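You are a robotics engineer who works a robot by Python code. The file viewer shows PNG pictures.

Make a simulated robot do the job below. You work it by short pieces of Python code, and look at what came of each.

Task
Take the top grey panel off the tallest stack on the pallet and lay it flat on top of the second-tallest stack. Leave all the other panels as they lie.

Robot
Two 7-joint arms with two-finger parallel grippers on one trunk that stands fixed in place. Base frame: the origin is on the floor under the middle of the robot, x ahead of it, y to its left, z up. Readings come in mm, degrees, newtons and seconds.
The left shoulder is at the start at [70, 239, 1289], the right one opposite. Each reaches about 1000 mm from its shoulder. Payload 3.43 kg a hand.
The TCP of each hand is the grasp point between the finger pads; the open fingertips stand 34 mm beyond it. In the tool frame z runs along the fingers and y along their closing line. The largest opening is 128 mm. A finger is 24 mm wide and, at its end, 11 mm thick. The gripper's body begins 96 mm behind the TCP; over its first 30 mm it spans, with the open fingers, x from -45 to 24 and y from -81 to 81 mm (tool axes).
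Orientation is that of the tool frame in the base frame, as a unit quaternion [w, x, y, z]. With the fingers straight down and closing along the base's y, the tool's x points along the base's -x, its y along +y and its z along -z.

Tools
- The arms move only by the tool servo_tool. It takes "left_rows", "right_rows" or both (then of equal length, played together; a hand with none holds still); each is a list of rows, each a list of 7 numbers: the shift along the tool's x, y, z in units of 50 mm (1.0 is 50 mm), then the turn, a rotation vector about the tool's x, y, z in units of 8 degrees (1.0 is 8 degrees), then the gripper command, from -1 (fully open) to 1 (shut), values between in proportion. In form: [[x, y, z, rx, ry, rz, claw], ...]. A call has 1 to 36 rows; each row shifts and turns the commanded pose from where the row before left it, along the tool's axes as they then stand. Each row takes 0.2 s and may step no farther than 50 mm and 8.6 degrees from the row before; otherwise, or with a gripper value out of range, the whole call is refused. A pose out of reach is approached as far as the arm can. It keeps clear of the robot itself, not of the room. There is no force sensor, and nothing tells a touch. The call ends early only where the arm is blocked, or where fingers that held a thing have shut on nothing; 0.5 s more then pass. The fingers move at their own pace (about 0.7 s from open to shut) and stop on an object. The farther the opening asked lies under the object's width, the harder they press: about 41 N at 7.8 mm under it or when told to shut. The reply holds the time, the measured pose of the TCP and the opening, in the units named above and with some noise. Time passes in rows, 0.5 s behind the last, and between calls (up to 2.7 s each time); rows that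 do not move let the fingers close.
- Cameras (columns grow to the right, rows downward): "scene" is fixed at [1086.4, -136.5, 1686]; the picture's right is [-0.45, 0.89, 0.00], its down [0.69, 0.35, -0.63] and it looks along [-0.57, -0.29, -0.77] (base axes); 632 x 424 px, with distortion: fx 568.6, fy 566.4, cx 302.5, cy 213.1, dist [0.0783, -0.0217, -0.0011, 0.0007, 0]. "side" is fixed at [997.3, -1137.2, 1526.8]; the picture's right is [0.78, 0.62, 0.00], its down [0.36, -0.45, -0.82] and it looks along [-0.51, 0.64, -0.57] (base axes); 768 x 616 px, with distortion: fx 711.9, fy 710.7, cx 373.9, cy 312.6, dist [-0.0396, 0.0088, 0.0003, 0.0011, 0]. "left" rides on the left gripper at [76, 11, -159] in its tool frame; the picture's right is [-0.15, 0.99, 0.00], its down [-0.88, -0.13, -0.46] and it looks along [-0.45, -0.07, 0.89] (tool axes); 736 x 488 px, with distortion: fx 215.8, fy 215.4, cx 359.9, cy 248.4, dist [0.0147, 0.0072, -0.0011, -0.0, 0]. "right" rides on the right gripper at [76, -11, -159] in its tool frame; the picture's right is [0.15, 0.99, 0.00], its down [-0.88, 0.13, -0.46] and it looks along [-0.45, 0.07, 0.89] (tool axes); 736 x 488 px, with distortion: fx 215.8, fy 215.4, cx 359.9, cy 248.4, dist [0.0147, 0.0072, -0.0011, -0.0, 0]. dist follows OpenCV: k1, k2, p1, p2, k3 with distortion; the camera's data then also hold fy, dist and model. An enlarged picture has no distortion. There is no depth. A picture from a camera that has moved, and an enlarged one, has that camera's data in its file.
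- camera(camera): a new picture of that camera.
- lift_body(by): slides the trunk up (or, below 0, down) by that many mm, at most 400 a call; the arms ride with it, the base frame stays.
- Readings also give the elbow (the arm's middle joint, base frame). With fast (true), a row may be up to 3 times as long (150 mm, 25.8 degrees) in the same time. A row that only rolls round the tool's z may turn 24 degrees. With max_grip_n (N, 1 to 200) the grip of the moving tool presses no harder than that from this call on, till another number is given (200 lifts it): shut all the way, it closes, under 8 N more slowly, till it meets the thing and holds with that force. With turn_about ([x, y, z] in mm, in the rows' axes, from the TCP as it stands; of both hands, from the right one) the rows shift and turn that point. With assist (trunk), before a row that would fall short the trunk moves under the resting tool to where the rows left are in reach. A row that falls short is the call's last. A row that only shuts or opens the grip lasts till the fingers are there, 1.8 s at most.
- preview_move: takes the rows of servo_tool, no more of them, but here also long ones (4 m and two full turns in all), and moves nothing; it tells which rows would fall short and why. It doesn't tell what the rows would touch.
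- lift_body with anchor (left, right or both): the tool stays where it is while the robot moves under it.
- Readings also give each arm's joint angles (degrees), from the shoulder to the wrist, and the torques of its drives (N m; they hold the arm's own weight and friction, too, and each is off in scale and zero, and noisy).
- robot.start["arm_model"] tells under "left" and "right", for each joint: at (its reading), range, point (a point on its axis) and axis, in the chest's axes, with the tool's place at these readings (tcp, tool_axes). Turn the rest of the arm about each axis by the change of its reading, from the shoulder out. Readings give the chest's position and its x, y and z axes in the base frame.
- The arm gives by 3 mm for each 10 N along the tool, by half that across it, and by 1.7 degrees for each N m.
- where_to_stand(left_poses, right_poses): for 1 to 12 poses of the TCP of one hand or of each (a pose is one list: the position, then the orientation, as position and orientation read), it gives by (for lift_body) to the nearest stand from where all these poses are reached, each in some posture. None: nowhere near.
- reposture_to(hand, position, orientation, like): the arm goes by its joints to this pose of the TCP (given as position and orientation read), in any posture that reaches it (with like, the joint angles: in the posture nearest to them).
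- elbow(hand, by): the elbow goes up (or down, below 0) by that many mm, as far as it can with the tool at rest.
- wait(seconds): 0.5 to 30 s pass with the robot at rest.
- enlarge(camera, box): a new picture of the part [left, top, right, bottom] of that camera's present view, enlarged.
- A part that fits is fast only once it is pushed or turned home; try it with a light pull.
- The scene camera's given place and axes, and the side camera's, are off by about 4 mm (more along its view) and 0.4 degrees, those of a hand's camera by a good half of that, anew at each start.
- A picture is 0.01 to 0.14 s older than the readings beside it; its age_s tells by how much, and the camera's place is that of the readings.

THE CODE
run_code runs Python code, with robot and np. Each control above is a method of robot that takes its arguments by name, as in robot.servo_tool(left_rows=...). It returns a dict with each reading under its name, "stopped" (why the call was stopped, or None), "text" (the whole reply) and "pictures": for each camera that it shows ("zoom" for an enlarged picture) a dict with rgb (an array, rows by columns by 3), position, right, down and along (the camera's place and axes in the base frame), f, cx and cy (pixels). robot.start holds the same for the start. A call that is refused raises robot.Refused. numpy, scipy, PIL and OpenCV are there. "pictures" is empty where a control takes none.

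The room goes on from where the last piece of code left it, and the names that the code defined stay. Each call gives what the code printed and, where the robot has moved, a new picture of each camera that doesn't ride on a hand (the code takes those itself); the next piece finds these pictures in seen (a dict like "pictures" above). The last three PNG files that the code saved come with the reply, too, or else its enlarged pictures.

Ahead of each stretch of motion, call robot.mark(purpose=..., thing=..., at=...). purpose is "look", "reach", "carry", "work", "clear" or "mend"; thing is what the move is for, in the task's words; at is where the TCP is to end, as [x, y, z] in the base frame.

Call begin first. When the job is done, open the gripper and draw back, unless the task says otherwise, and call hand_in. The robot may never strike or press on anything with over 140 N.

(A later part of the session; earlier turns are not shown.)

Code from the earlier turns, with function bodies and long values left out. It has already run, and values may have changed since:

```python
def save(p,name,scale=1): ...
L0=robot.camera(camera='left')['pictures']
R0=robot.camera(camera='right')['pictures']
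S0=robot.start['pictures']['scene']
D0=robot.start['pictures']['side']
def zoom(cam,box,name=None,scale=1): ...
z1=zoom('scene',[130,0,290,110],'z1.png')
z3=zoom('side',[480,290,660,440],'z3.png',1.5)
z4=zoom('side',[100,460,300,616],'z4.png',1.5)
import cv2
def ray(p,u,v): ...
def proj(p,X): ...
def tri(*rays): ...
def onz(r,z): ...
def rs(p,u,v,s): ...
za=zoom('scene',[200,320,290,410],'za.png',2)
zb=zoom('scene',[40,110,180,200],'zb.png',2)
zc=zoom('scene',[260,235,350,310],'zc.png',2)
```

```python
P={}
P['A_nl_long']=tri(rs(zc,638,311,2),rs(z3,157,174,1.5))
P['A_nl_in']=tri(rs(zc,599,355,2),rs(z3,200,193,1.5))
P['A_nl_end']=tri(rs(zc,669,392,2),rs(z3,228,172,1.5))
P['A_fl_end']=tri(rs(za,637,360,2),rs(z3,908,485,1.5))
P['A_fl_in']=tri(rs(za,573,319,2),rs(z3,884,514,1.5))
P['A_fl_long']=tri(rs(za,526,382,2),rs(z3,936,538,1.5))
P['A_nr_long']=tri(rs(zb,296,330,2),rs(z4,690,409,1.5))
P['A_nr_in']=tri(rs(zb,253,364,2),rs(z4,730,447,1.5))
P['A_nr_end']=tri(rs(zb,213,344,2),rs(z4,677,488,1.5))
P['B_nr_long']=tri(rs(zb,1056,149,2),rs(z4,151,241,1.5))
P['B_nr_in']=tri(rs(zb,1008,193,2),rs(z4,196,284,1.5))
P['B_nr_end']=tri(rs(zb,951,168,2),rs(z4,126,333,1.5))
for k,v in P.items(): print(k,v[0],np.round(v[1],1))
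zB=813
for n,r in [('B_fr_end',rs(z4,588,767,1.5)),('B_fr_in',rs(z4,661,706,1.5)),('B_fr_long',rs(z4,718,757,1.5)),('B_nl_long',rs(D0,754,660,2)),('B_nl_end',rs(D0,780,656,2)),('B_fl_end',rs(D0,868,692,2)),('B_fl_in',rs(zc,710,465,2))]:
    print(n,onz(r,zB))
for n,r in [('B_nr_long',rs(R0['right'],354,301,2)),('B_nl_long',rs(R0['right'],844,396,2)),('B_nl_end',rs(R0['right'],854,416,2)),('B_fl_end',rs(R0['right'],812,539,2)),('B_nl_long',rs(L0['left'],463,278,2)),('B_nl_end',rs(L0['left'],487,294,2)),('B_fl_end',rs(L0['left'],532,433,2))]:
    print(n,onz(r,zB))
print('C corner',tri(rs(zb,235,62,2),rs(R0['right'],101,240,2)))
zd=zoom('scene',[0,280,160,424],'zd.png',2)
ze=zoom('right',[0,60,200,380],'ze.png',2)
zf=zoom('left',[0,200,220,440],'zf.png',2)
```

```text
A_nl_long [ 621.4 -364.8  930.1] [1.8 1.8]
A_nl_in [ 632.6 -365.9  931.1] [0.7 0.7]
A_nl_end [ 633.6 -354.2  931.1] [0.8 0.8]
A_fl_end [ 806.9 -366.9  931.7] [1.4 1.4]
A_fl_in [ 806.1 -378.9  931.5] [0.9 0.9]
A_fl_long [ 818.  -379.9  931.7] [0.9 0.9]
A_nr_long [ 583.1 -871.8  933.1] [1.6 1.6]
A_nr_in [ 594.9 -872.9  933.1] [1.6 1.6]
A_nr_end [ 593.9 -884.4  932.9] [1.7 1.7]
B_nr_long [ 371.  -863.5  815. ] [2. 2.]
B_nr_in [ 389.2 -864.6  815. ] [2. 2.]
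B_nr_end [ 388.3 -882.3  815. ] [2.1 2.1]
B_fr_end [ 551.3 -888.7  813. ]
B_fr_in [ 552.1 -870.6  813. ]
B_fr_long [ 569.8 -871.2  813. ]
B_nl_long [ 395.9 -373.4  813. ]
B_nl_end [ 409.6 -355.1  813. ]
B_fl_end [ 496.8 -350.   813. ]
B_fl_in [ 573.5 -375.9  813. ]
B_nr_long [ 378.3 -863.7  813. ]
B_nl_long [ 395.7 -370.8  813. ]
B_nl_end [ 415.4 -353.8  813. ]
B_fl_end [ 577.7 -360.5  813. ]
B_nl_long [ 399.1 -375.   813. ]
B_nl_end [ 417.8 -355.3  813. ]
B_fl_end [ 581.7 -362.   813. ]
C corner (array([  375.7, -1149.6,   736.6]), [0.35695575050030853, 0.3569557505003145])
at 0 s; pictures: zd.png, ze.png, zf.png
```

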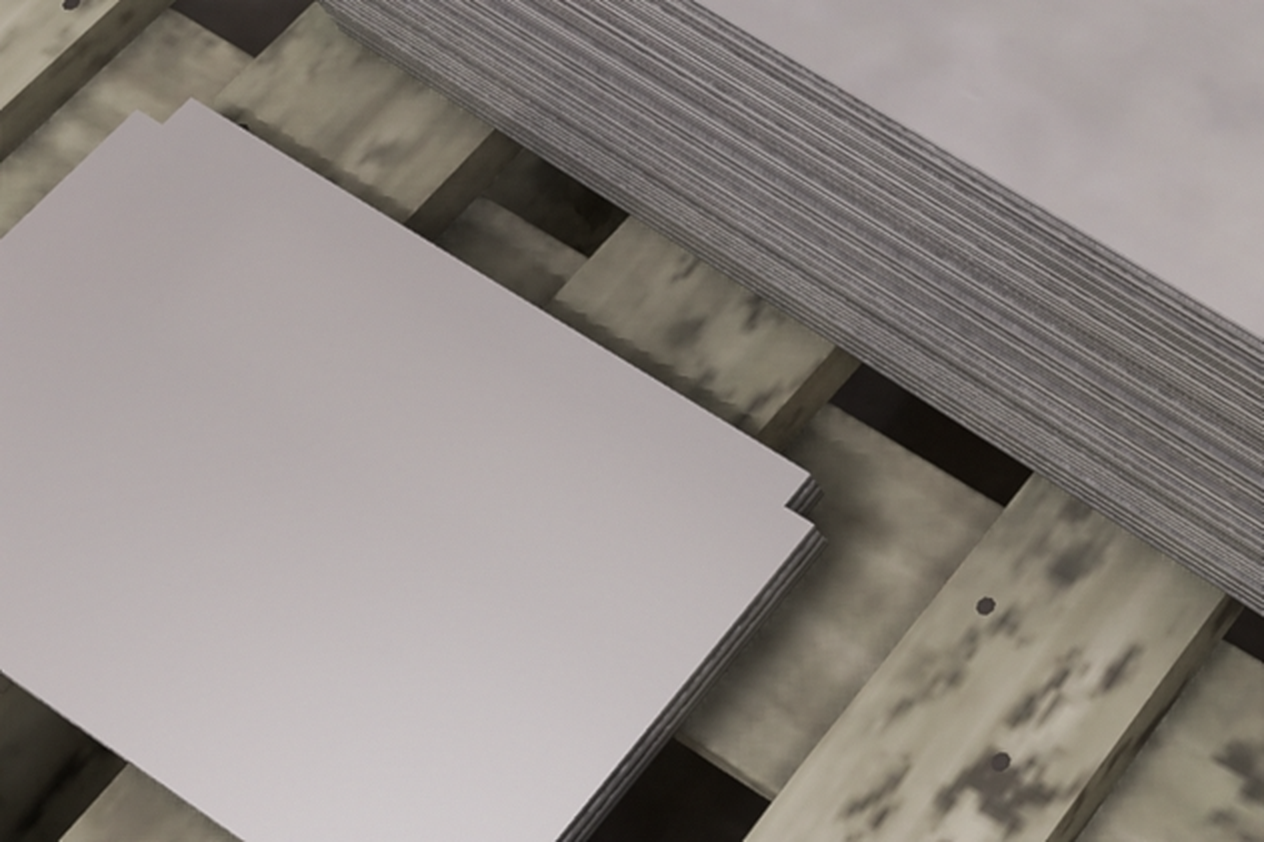

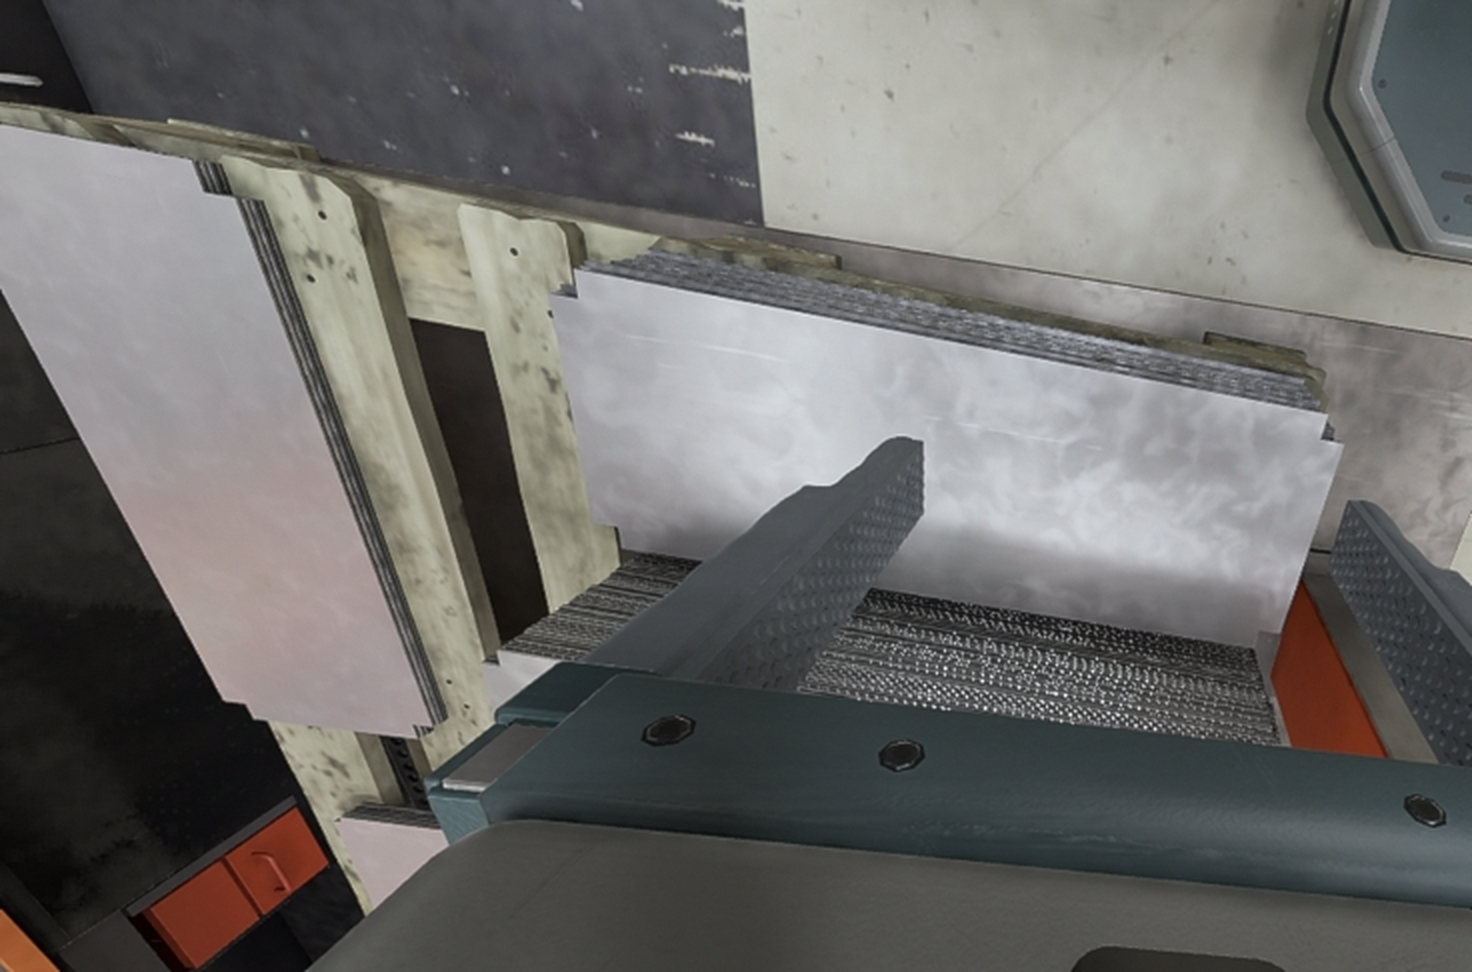

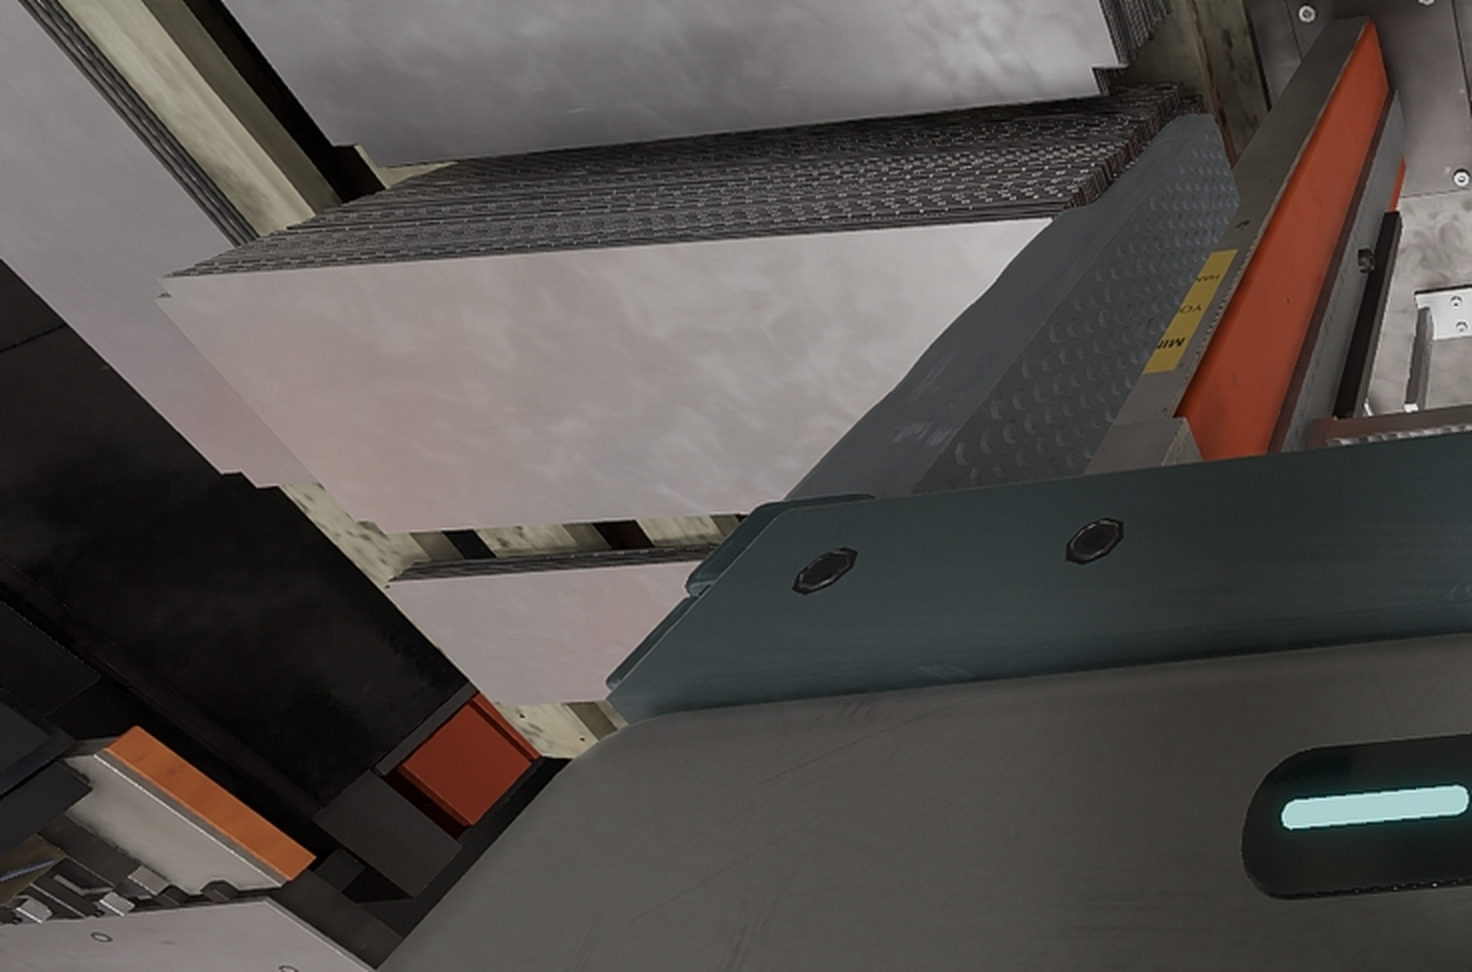

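```python
print('cart corner near', tri(rs(S0,938,263,2.4),rs(D0,349,635,2)))
print('cart corner back', tri(rs(S0,1086,31,2.4),rs(D0,82,486,2)))
print('block top', tri(rs(S0,951,208,2.4),rs(D0,297,597,2)), tri(rs(S0,924,238,2.4),rs(D0,328,622,2)), tri(rs(S0,746,158,2.4),rs(D0,98,722,2)), tri(rs(S0,775,133,2.4),rs(D0,72,692,2)))
print('handle', tri(rs(S0,1015,250,2.4),rs(D0,350,597,2)), tri(rs(S0,1110,84,2.4),rs(D0,163,495,2)))
Xc=tri(rs(S0,938,263,2.4),rs(D0,349,635,2))[0]
print('cart far corner',onz(rs(S0,358,73,2.4),Xc[2]))
print('nails', tri(rs(zb,357,162,2),rs(ze,322,214,2)),tri(rs(zb,163,239,2),rs(ze,310,278,2)),tri(rs(zb,737,331,2),rs(ze,514,251,2)))
zg=zoom('right',[80,310,150,370],'zg.png',1.5)
zh=zoom('left',[60,325,140,385],'zh.png',1.5)
zi=zoom('side',[195,515,275,590],'zi.png',1.8)
```

```text
cart corner near (array([ -71.5, -458. ,  681.9]), [1.9147136910004452, 1.914713691000452])
cart corner back (array([-597. , -455.8,  675.2]), [2.1756416111376966, 2.175641611137868])
block top (array([-133.9, -470.4,  709.5]), [1.6270490142475518, 1.6270490142474658]) (array([ -72.6, -478.4,  708.8]), [1.8737422942266928, 1.8737422942268422]) (array([-109. , -715. ,  710.9]), [3.5947558403627604, 3.5947558403627515]) (array([-169. , -706.1,  710.8]), [2.758097041600665, 2.7580970416007173])
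handle (array([-155. , -394.4,  661.3]), [1.9701383114557565, 1.970138311455799]) (array([-517.3, -395.4,  662.1]), [0.9452534513732839, 0.94525345137329])
cart far corner [  -82.6 -1250.5   681.9]
nails (array([  381.7, -1107.4,   722.1]), [0.6659264146221108, 0.6659264146217424]) (array([  428.9, -1133.2,   722.3]), [0.673843080170928, 0.6738430801712517]) (array([ 386.9, -975.9,  721. ]), [0.19168071048971247, 0.19168071049019125])
at 0 s; pictures: zg.png, zh.png, zi.png
```

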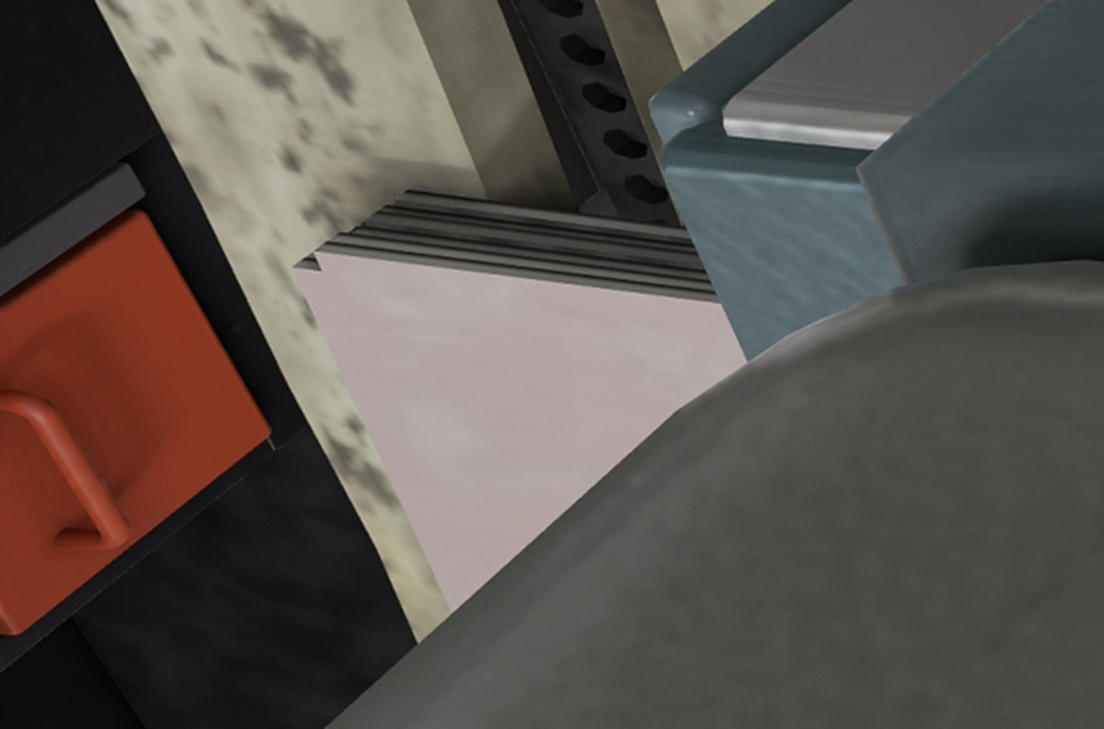

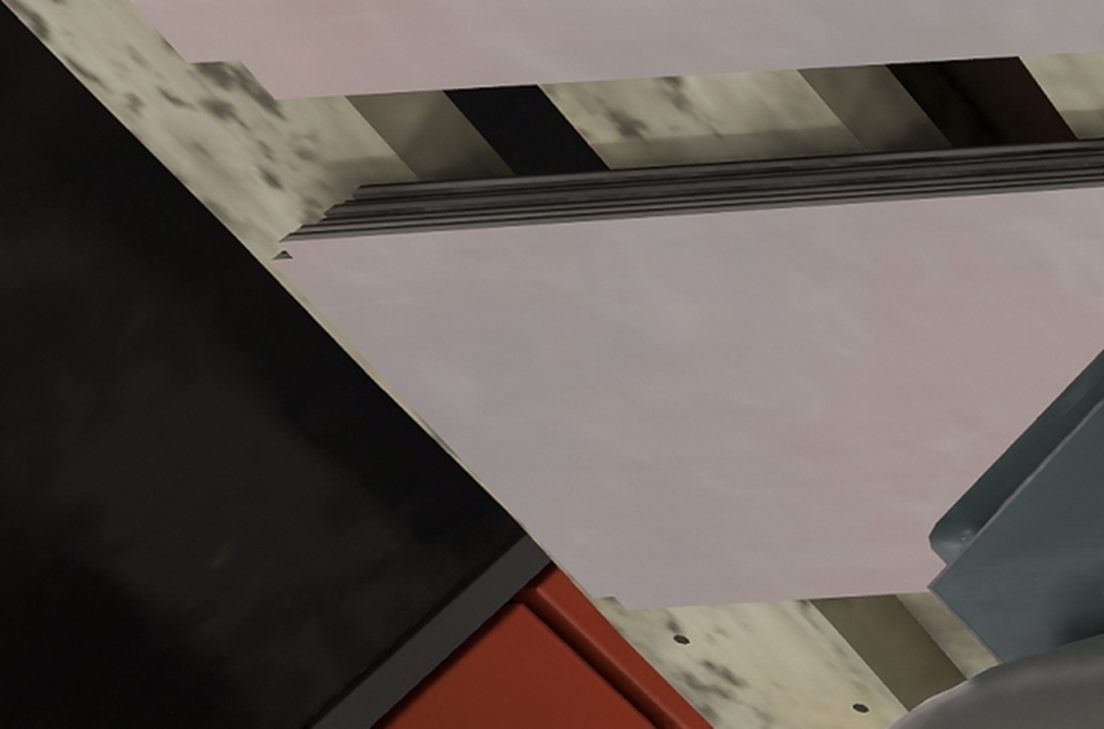

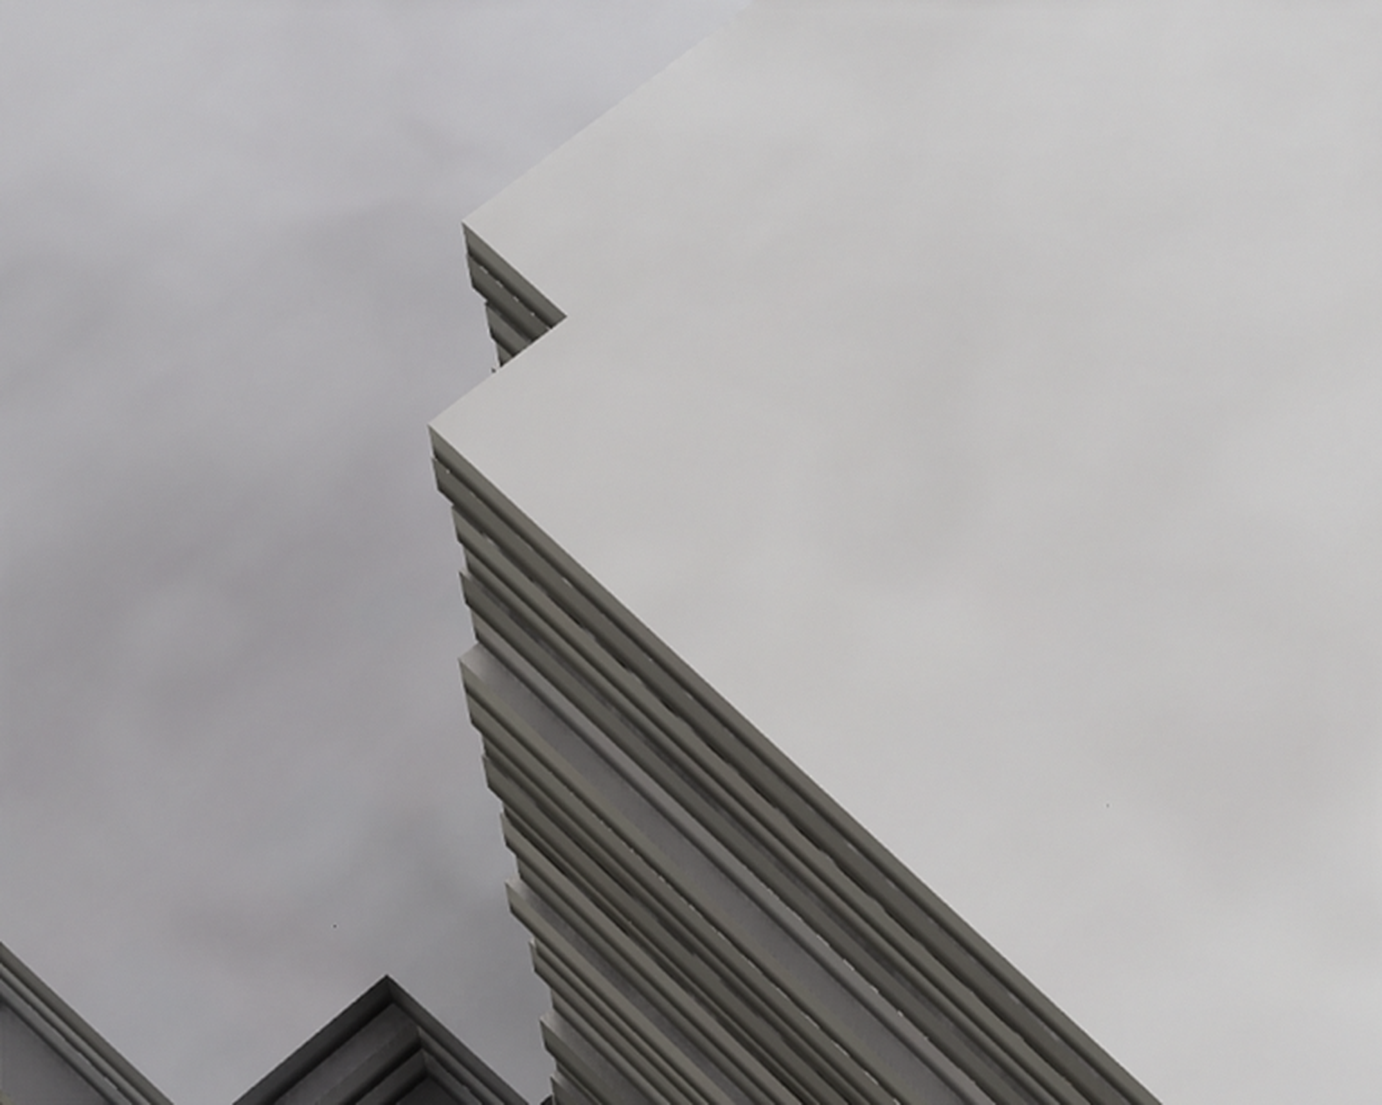

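```python
def zon(r,xy):
    o,d=r; t=((np.array(xy[:2])-o[:2])@d[:2])/(d[:2]@d[:2]); return o+t*d
X=onz(rs(zi,429,427,1.8),933); print(X, zon(rs(zi,433,458,1.8),X), zon(rs(zi,438,490,1.8),X))
X=onz(rs(zg,405,192,1.5),722); print('E',X, zon(rs(zg,315,252,1.5),X), tri(rs(zg,315,252,1.5),rs(zh,279,241,1.5)))
print('A_nr_long 4cams',tri(rs(zb,296,330,2),rs(zi,462,222,1.8),rs(ze,497,650,2),rs(zf,162,278,2)))
print('B_nr_long',tri(rs(zb,1056,149,2),rs(z4,151,241,1.5),rs(ze,573,267,2)))
from scipy.spatial.transform import Rotation as Rot, Slerp
from scipy.optimize import least_squares
AM=robot.start['arm_model']
def q2R(q): return Rot.from_quat([q[1],q[2],q[3],q[0]]).as_matrix()
def R2q(R): q=Rot.from_matrix(R).as_quat(); return [q[3],q[0],q[1],q[2]]
def fk(q,chest_p,chest_ax,hand='right'):
    m=AM[hand]; R=np.eye(3); t=np.zeros(3); pts=[];axs=[]
    for i in range(7):
        p=np.array(m['point'][i]);a=np.array(m['axis'][i]);a=a/np.linalg.norm(a)
        pts.append(R@p+t);axs.append(R@a)
        Ri=Rot.from_rotvec(a*np.radians(q[i]-m['at'][i])).as_matrix()
        t=R@(p-Ri@p)+t; R=R@Ri
    C=np.array(chest_ax).T; c=np.array(chest_p)
    return C@(R@np.array(m['tcp'])+t)+c, C@R@np.array(m['tool_axes']).T, [C@p+c for p in pts],[C@a for a in axs]
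st=robot.start
print(fk(st['right_joint angles'],st['chest position'],st['chest axes']))
zj=zoom('side',[230,120,360,245],'zj.png',1.8)
zk=zoom('scene',[235,0,365,100],'zk.png',2)
zl=zoom('side',[200,0,380,150],'zl.png',1.6)
```

```text
[ 596.3 -885.2  933. ] [ 596.2 -885.4  929.7] [ 596.2 -885.4  926.2]
E [ 1001.2 -1293.1   722. ] [ 1000.1 -1294.1   744.9] (array([ 1013.1, -1308.5,   735.5]), [0.4037992578923461, 0.4037992578926639])
A_nr_long 4cams (array([ 586.4, -870.4,  934.6]), [3.6240959078568946, 2.5387670676961593, 1.0333007186314476, 3.7430125460725447])
B_nr_long (array([ 374.2, -862.8,  817.6]), [3.2538616713969697, 2.1826805629018398, 2.1128258330494596])
(array([ 376.2, -506.4, 1119.9]), array([[-1.,  0.,  0.],
       [ 0.,  1., -0.],
       [-0., -0., -1.]]), [array([  70.5, -164.1, 1289.8]), array([  70.5, -240.2, 1289.8]), array([  62.8, -367.3, 1308.2]), array([  77.3, -665. , 1354.1]), array([ 184.9, -632.5, 1358.4]), array([ 375.9, -506.3, 1355.9]), array([ 375.9, -506.3, 1300.9])], [array([-0., -1.,  0.]), array([-0.9,  0. , -0.4]), array([-0.1, -1. ,  0.1]), array([-0.1,  0.1,  1. ]), array([ 0.8,  0.6, -0. ]), array([ 0.6, -0.8,  0. ]), array([ 0., -0., -1.])])
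at 0 s; pictures: zj.png, zk.png, zl.png
```

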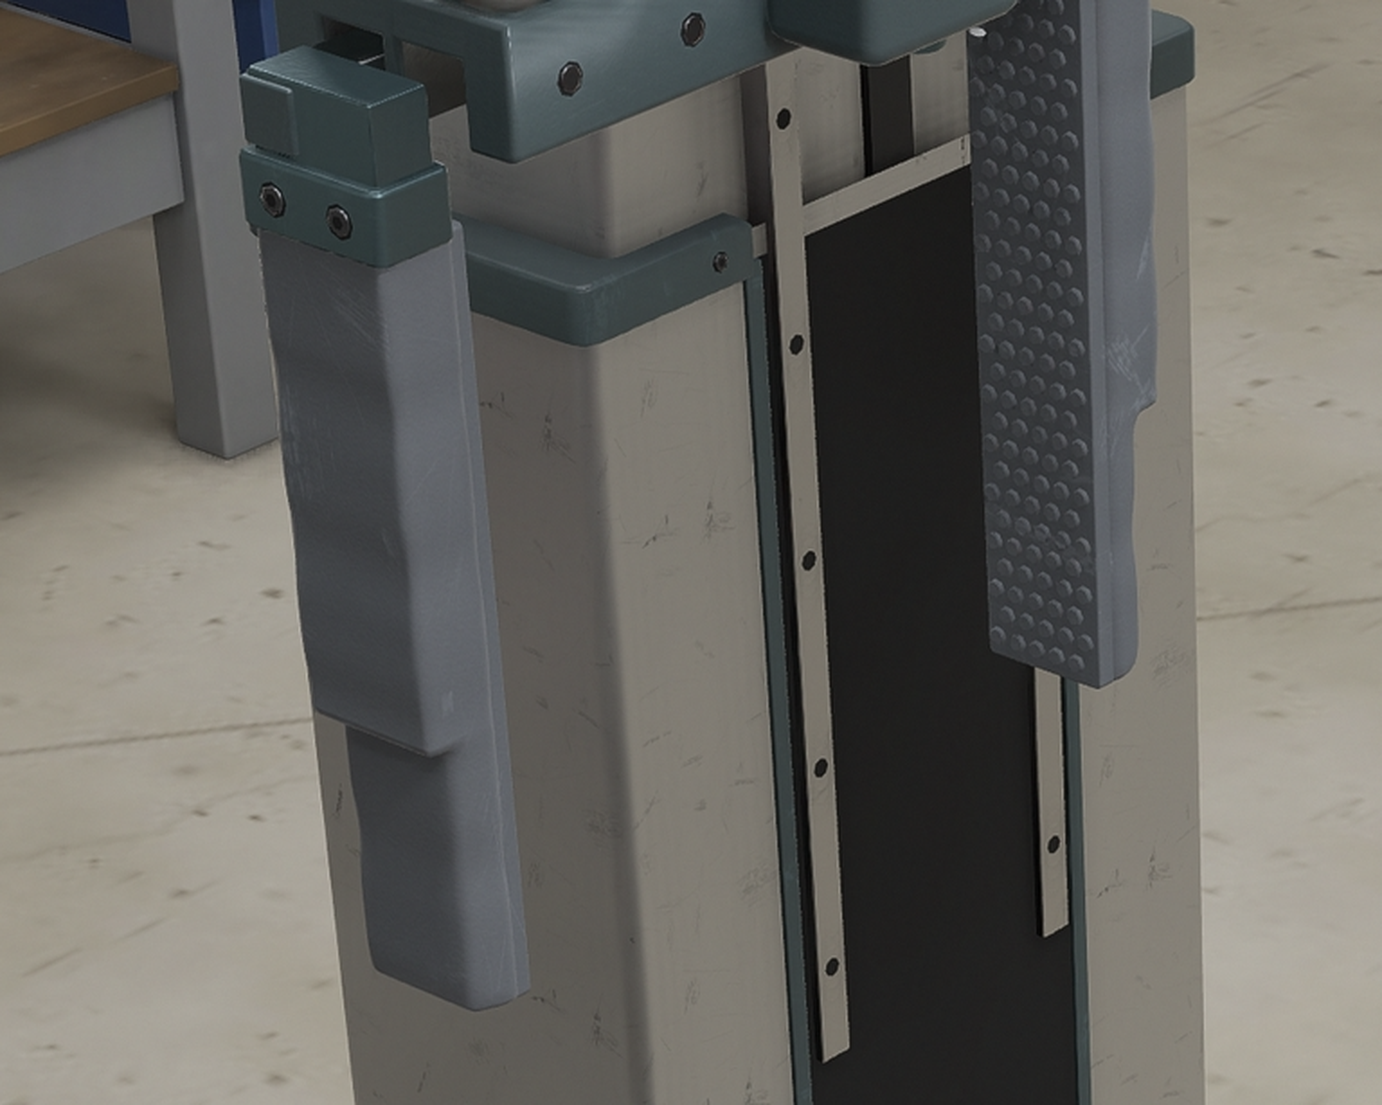

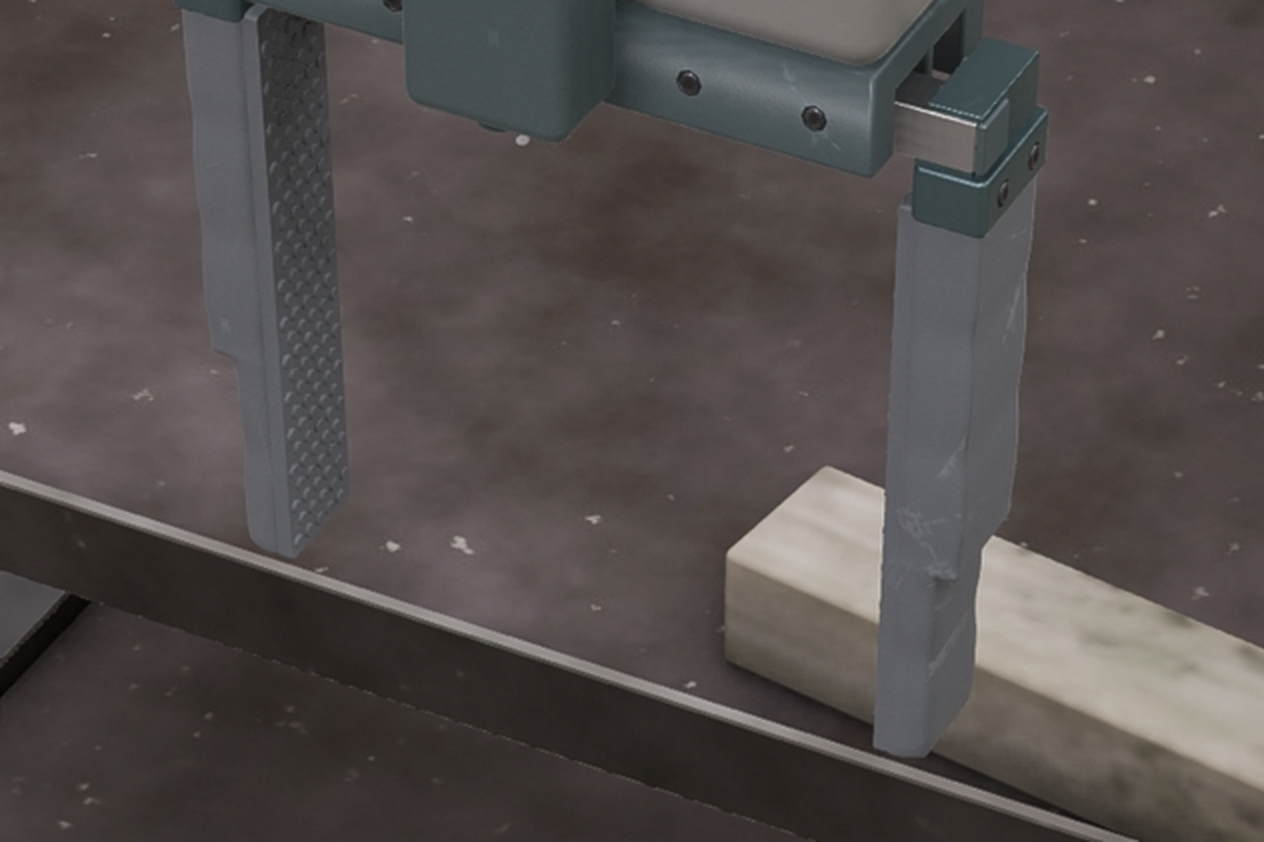

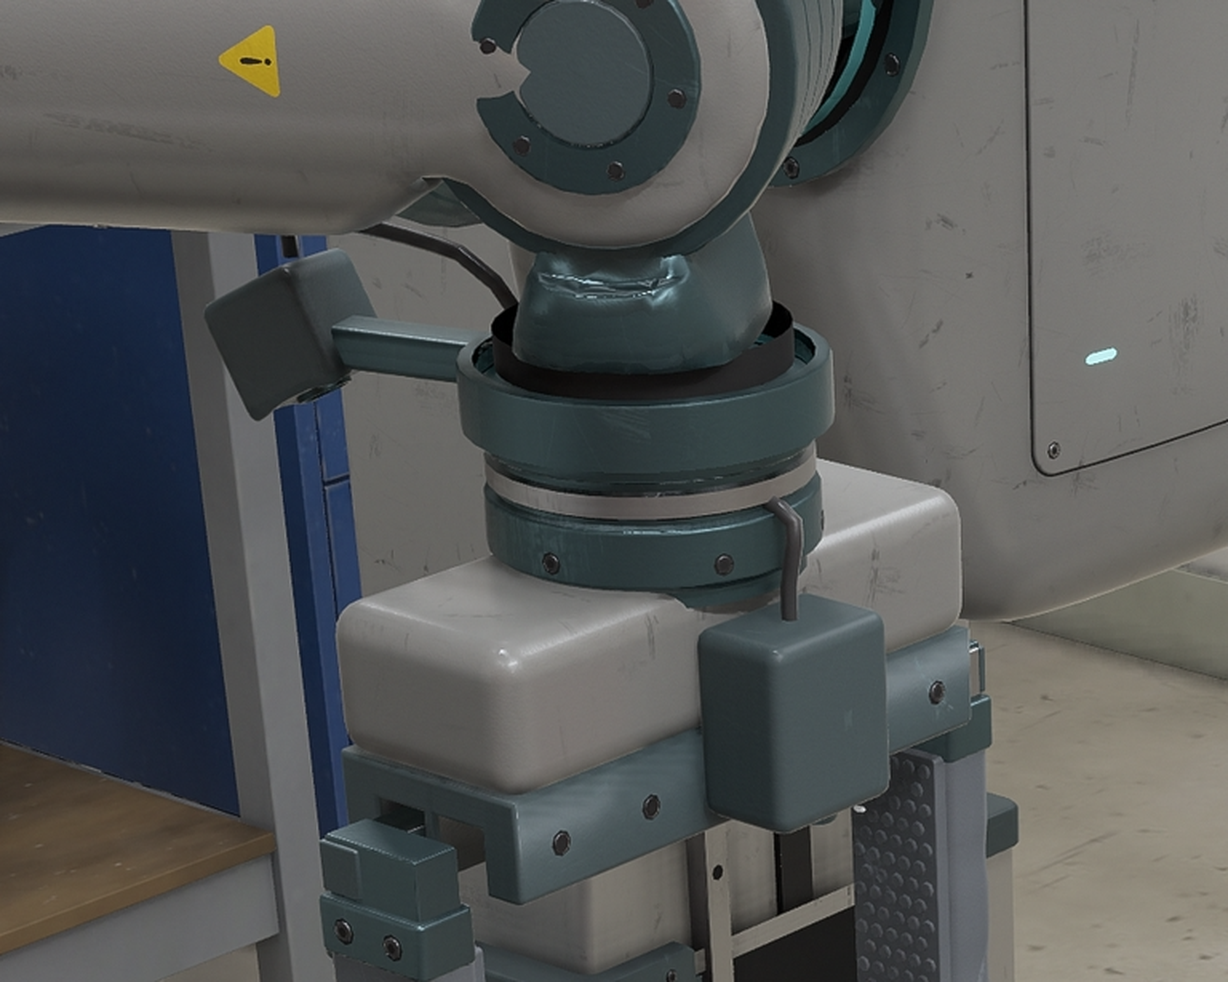

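```python
print(tri(rs(zk,293,558,2),rs(zj,530,992,1.8)),'exp 391.3,-571.4,1081.5')
print(tri(rs(zk,874,746,2),rs(zj,1100,688,1.8)),'exp 391.3,-443.4,1081.5')
zm=zoom('side',[490,30,600,130],'zm.png',1.5)
zn=zoom('scene',[460,110,620,215],'zn.png',2)
zo=zoom('right',[260,170,470,300],'zo.png',2)
```

```text
(array([ 384.7, -572.6, 1081.7]), [0.5703673033016479, 0.5703673033016866]) exp 391.3,-571.4,1081.5
(array([ 384.8, -441.9, 1081.6]), [0.09320752221575535, 0.09320752221605945]) exp 391.3,-443.4,1081.5
at 0 s; pictures: zm.png, zn.png, zo.png
```

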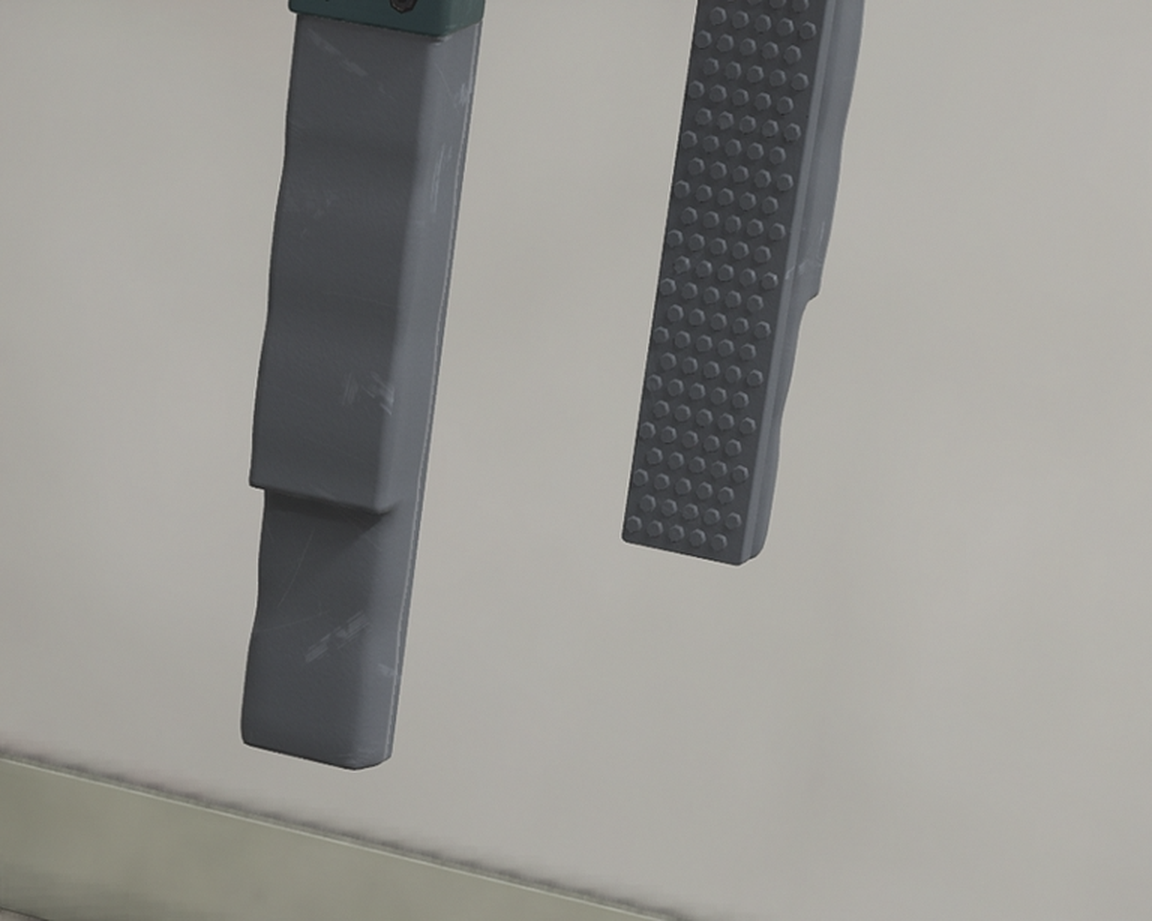

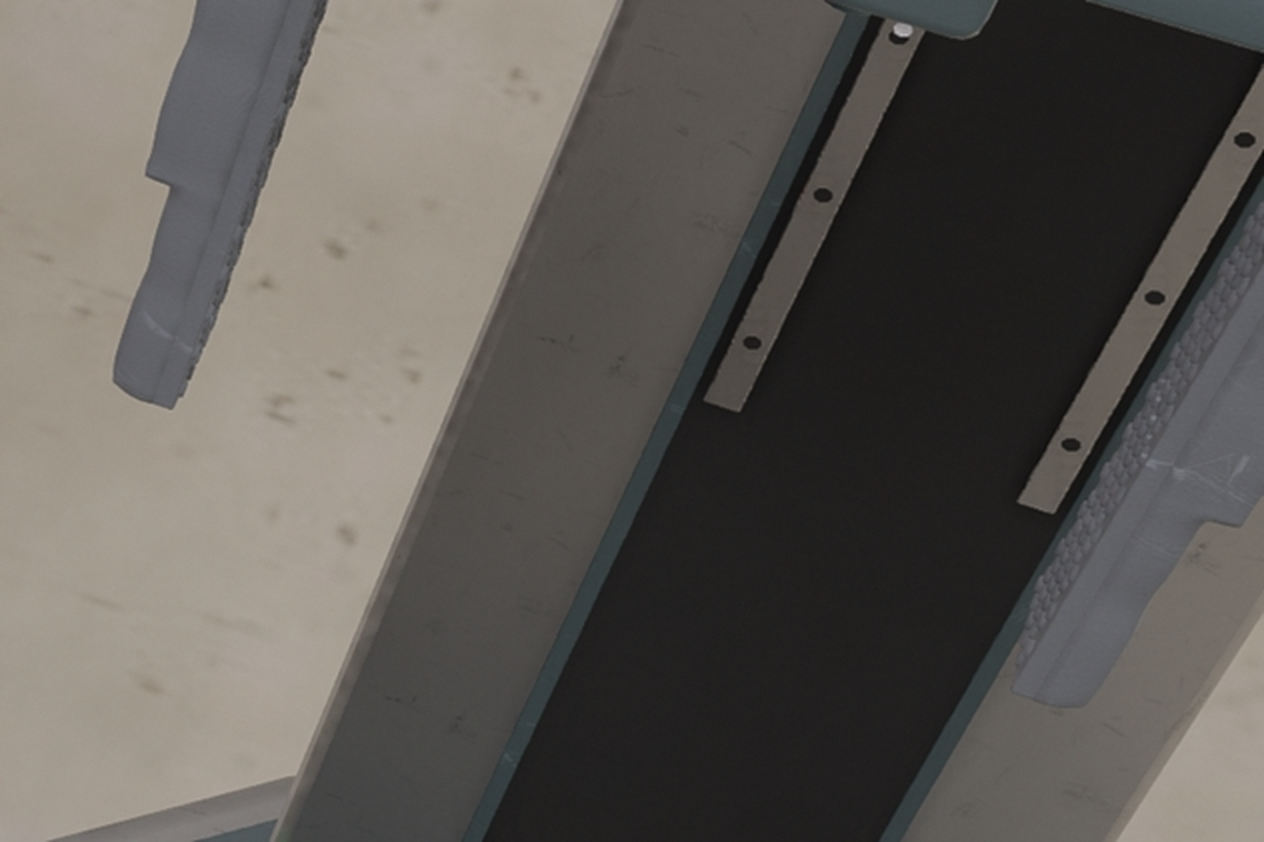

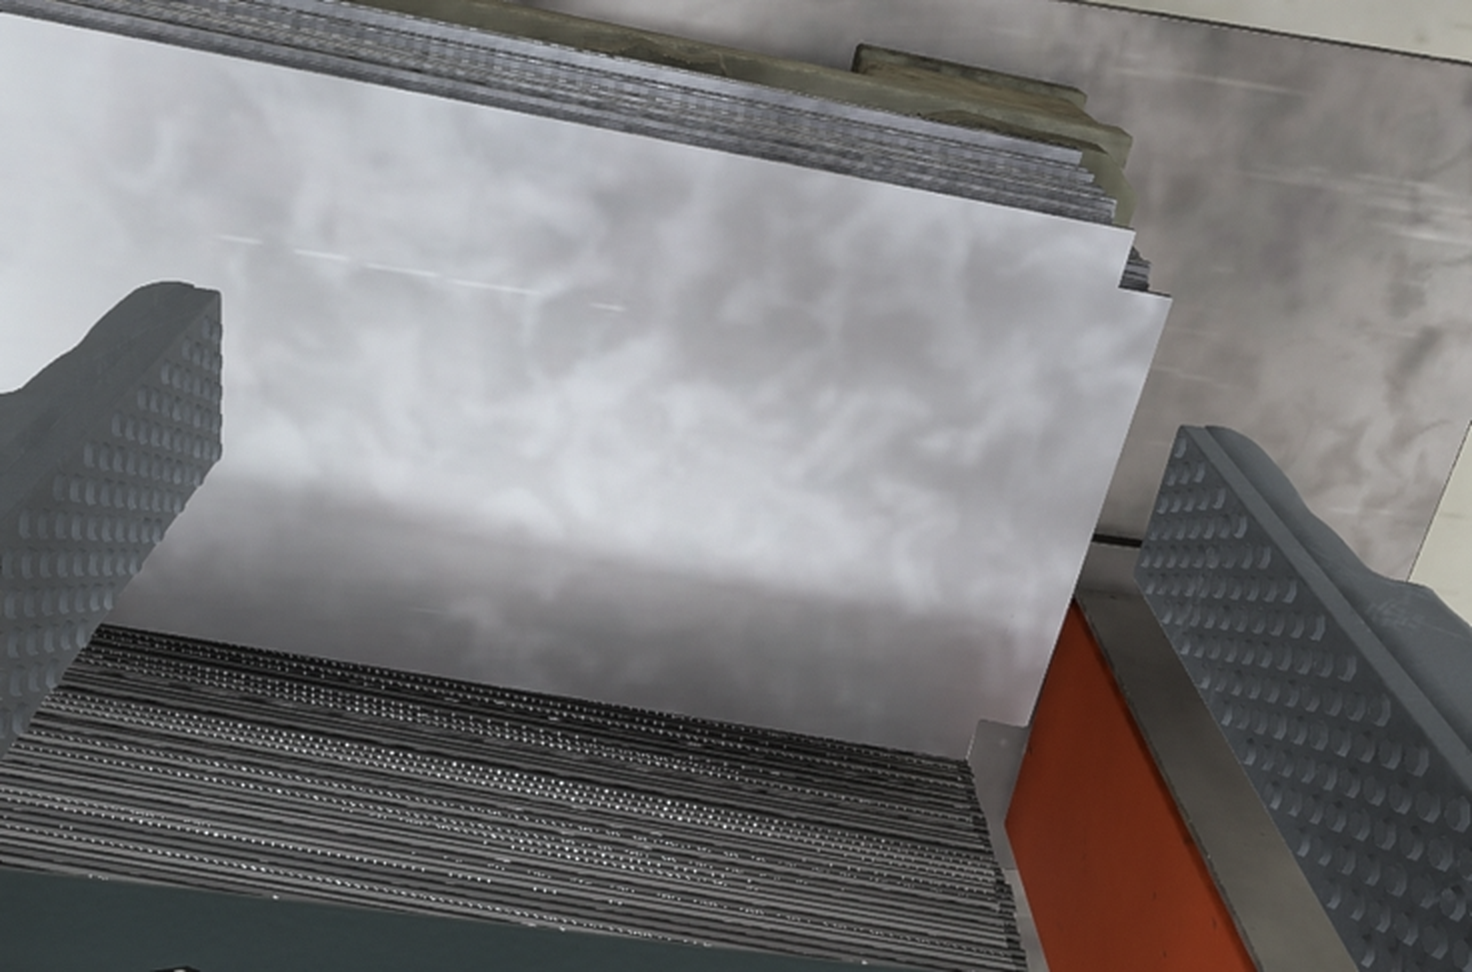

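```python
def corr(p,d):
    # d: 6-vector in camera frame (t mm, rot rad)
    M=np.array([p['right'],p['down'],p['along']],float).T
    q=dict(p); q['position']=np.array(p['position'])+M@d[:3]
    M2=M@Rot.from_rotvec(d[3:]).as_matrix()
    q['right'],q['down'],q['along']=M2.T
    return q
def panel_pt(par,name):
    cx,cy,z,yaw,W,L,n=par
    a,k=name.split('_')
    sx=-1 if a[0]=='n' else 1; sy=1 if a[1]=='l' else -1
    x=W/2-(0 if k=='long' else n); y=L/2-(0 if k=='end' else n)
    c,s=np.cos(yaw),np.sin(yaw)
    return np.array([cx+c*sx*x-s*sy*y, cy+s*sx*x+c*sy*y, z])
OBS=[('A:nl_long','scene',zc,638,311,2),('A:nl_long','side',z3,157,174,1.5),
('A:nl_in','scene',zc,599,355,2),('A:nl_in','side',z3,200,193,1.5),
('A:nl_end','scene',zc,669,392,2),('A:nl_end','side',z3,228,172,1.5),
('A:fl_end','scene',za,637,360,2),('A:fl_end','side',z3,908,485,1.5),
('A:fl_in','scene',za,573,319,2),('A:fl_in','side',z3,884,514,1.5),
('A:fl_long','scene',za,526,382,2),('A:fl_long','side',z3,936,538,1.5),
('A:nr_long','scene',zb,296,330,2),('A:nr_long','side',zi,462,222,1.8),('A:nr_long','right',ze,497,650,2),('A:nr_long','left',zf,162,278,2),
('A:nr_in','scene',zb,253,364,2),('A:nr_in','side',zi,567,317,1.8),
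('A:nr_end','scene',zb,213,344,2),('A:nr_end','side',zi,429,427,1.8),
('B:nr_long','scene',zb,1056,149,2),('B:nr_long','side',z4,151,241,1.5),('B:nr_long','right',ze,573,267,2),
('B:nr_in','scene',zb,1008,193,2),('B:nr_in','side',z4,196,284,1.5),('B:nr_in','right',ze,577,298,2),
('B:nr_end','scene',zb,951,168,2),('B:nr_end','side',z4,126,333,1.5),('B:nr_end','right',ze,550,294,2),
('B:fr_end','side',z4,588,767,1.5),('B:fr_in','side',zi,387,975,1.8),('B:fr_in','right',ze,617,527,2),('B:fr_in','left',zf,357,144,2),
('B:nl_long','right',zo,1134,230,2),('B:nl_in','right',zo,1119,287,2),('B:nl_end','right',zo,1171,296,2),
('B:fl_in','right',zo,979,719,2),('B:fl_in','scene',zc,710,465,2),('B:fl_in','left',zf,1092,68,2),
('F:0','scene',zk,293,558,2),('F:0','side',zj,530,992,1.8),('F:0','right',zo,221,458,2),
('F:1','scene',zk,874,746,2),('F:1','side',zj,1100,688,1.8),('F:1','right',zo,1135,575,2),
('F:2','scene',zk,350,497,2),('F:2','right',zo,220,291,2),
('F:3','side',zj,990,652,1.8),('F:3','right',zo,1180,426,2),
('F:4','scene',zn,174,409,2),('F:4','side',zm,391,758,1.5),
('F:5','scene',zn,1011,691,2),('F:5','side',zm,740,566,1.5),('F:6','side',zm,622,541,1.5),
('X:0','scene',zb,357,162,2),('X:0','right',ze,322,214,2),('X:1','scene',zb,163,239,2),('X:1','right',ze,310,278,2),('X:2','scene',zb,737,331,2),('X:2','right',ze,514,251,2),
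('X:3','scene',zn,752,343,2),('X:3','side',zj,832,966,1.8),('X:4','scene',zn,1071,444,2),('X:4','side',zj,1053,844,1.8)]
rp=np.array([379.3,-507.4,1115.5]);lp=np.array([511.2,-104.8,1195.6]);h=64.7
F=[rp+[12,-h,-34],rp+[12,h,-34],rp+[-12,-h,-34],rp+[-12,h,-34],lp+[12,-h,-34],lp+[12,h,-34],lp+[-12,h,-34]]
cams=['scene','side','right','left']
Xi=[tri(*[rs(o[2],*o[3:]) for o in OBS if o[0]==f'X:{i}'])[0] for i in range(5)]
def unpack(x):
    return {c:x[6*i:6*i+6]*np.array([1,1,1,.001,.001,.001]) for i,c in enumerate(cams)},x[24:31],x[31:38],x[38:].reshape(-1,3)
def res(x,show=False):
    C,A,B,X=unpack(x); r=[]
    for n,c,p,u,v,s in OBS:
        t,k=n.split(':')
        Pt=panel_pt(A,k) if t=='A' else panel_pt(B,k) if t=='B' else F[int(k)] if t=='F' else X[int(k)]
        o,d=rs(corr(p,C[c]),u,v,s)
        dist=np.linalg.norm(Pt-o)
        sig=np.hypot(dist/p['f']*0.7, 0.6 if t=='F' else 0.15)
        e=np.cross(Pt-o,d); r+=list(e/sig)
        if show and np.linalg.norm(e)>0.8: print(n,c,np.linalg.norm(e).round(2))
    for c in cams:
        k=1 if c in('scene','side') else .55
        r+=list(C[c][:3]/(k*np.array([3,3,5])))+list(C[c][3:]/(k*np.radians(.3)))
    return np.array(r)
x0=np.r_[np.zeros(24),[700,-625,932,-.07,198,532,12],[483,-620,815,-.04,198,528,18],np.ravel(Xi)]
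sol=least_squares(res,x0,loss='soft_l1',x_scale='jac')
C,A,B,X=unpack(sol.x);res(sol.x,True)
np.set_printoptions(precision=2,suppress=True)
for c in cams: print(c,C[c][:3],np.degrees(C[c][3:]))
print(A,np.degrees(A[3]));print(B,np.degrees(B[3]));print(X)
print(np.sqrt(np.diag(np.linalg.inv(sol.jac.T@sol.jac)))[24:38])
```

```text
A:nl_long scene 1.96
A:nr_long left 1.15
B:nr_long right 0.92
B:nr_end right 0.81
B:fr_in left 1.38
F:1 scene 0.9
F:1 side 0.85
F:6 side 0.81
scene [ 0.66 -3.69  5.08] [-0.31 -0.12 -0.49]
side [3.4  1.15 4.17] [ 0.02  0.03 -0.04]
right [-0.2  -0.62  0.44] [-0.16  0.26  0.11]
left [ 0.81 -1.77  0.18] [0.15 0.1  0.05]
[ 703.34 -623.43  931.77   -0.07  196.07  528.85   11.81] -4.047734642314298
[ 486.01 -618.32  814.99   -0.04  196.43  528.39   17.79] -2.294380551017826
[[  384.06 -1113.72   709.21]
 [  431.88 -1138.89   709.76]
 [  389.18  -980.25   709.79]
 [  -54.67   -49.79   718.35]
 [  -54.92    41.73   718.64]]
[0.56 0.53 0.54 0.   0.36 0.68 0.12 0.57 0.47 0.63 0.   0.52 0.79 0.19]
at 0 s; pictures: none, as the robot has not moved
```

```python
CC=dict(C); A0=A.copy(); B0=B.copy(); TH=3.3
def Rz(a): return Rot.from_euler('z',a).as_matrix()
def ori(yaw,pitch_deg,roll_deg=0):
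    # pitch: fingers below horizontal; roll 0 = closing line horizontal
    p=np.radians(pitch_deg); z=np.array([np.cos(p),0,-np.sin(p)]); y=np.array([0,1.,0]); x=np.cross(y,z)
    return Rz(yaw)@np.array([x,y,z]).T@Rz(np.radians(roll_deg))
def g_of(w): return float(np.clip(1-2*w/128,-1,1))
def rows_from(p0,R0_,poses):
    rows=[];p=np.array(p0,float);R=R0_
    for (pn,Rn,g) in poses:
        d=R.T@(pn-p)/50; w=np.degrees(Rot.from_matrix(R.T@Rn).as_rotvec())/8
        rows.append([float(v) for v in d]+[float(v) for v in w]+[float(g)]); p=np.array(pn,float);R=Rn
    return rows
def ease(n,a=0.3):
    t=(np.arange(n)+.5)/n; v=np.minimum(1,np.minimum(t,1-t)/a); s=np.cumsum(v); return s/s[-1]
def bez(ps,s):
    ps=[np.array(p,float) for p in ps]
    while len(ps)>1: ps=[a+(b-a)*s for a,b in zip(ps[:-1],ps[1:])]
    return ps[0]
def slerp(Ra,Rb,s): return Ra@Rot.from_rotvec(Rot.from_matrix(Ra.T@Rb).as_rotvec()*s).as_matrix()
def seg(ps,Ra,Rb,n,ga,gb=None,a=.3):
    gb=ga if gb is None else gb
    return [(bez(ps,s),slerp(Ra,Rb,s),ga+(gb-ga)*s) for s in ease(n,a)]
def rowmax(rows):
    r=np.array(rows); return len(r),np.linalg.norm(r[:,:3],axis=1).max()*50,np.linalg.norm(r[:,3:6],axis=1).max()*8
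uA=Rz(A0[3])[:,0]; uB=Rz(B0[3])[:,0]; ez=np.array([0,0,1.])
cA=A0[:3].copy(); cB=B0[:3].copy()
Rd=ori(A0[3],45); tip=np.array([12,0,34.])
p_touch=cA+10*uA-Rd@tip
cur_p=np.array(st['right_position']);cur_R=q2R(st['right_orientation'])
for roll in (90,-90):
    Rg=ori(A0[3],0,roll);Rp=ori(B0[3],0,roll)
    pg=cA-uA*(98+70-26)-ez*1.6; pp=cB-uB*(98+70-26)+ez*1.6
    poses=[(p_touch+12*ez,Rd,-1),(p_touch-4*ez,Rd,-1),(p_touch-4*ez-70*uA,Rd,-1),(p_touch+30*ez-90*uA,Rd,-1),(pg-85*uA,Rg,0),(pg,Rg,0),(pg+15*ez,Rg,1),(pp+130*ez,Rp,1),(pp,Rp,1),(pp-80*uB,Rp,0)]
    print(roll, robot.preview_move(right_rows=rows_from(cur_p,cur_R,poses))['text'])
print(p_touch,pg,pp)
```

```text
90 every row is in reach
-90 every row is in reach
[ 697.8  -623.04  964.3 ] [ 561.69 -613.41  930.17] [ 344.12 -612.64  816.59]
at 0 s; pictures: scene, side
```

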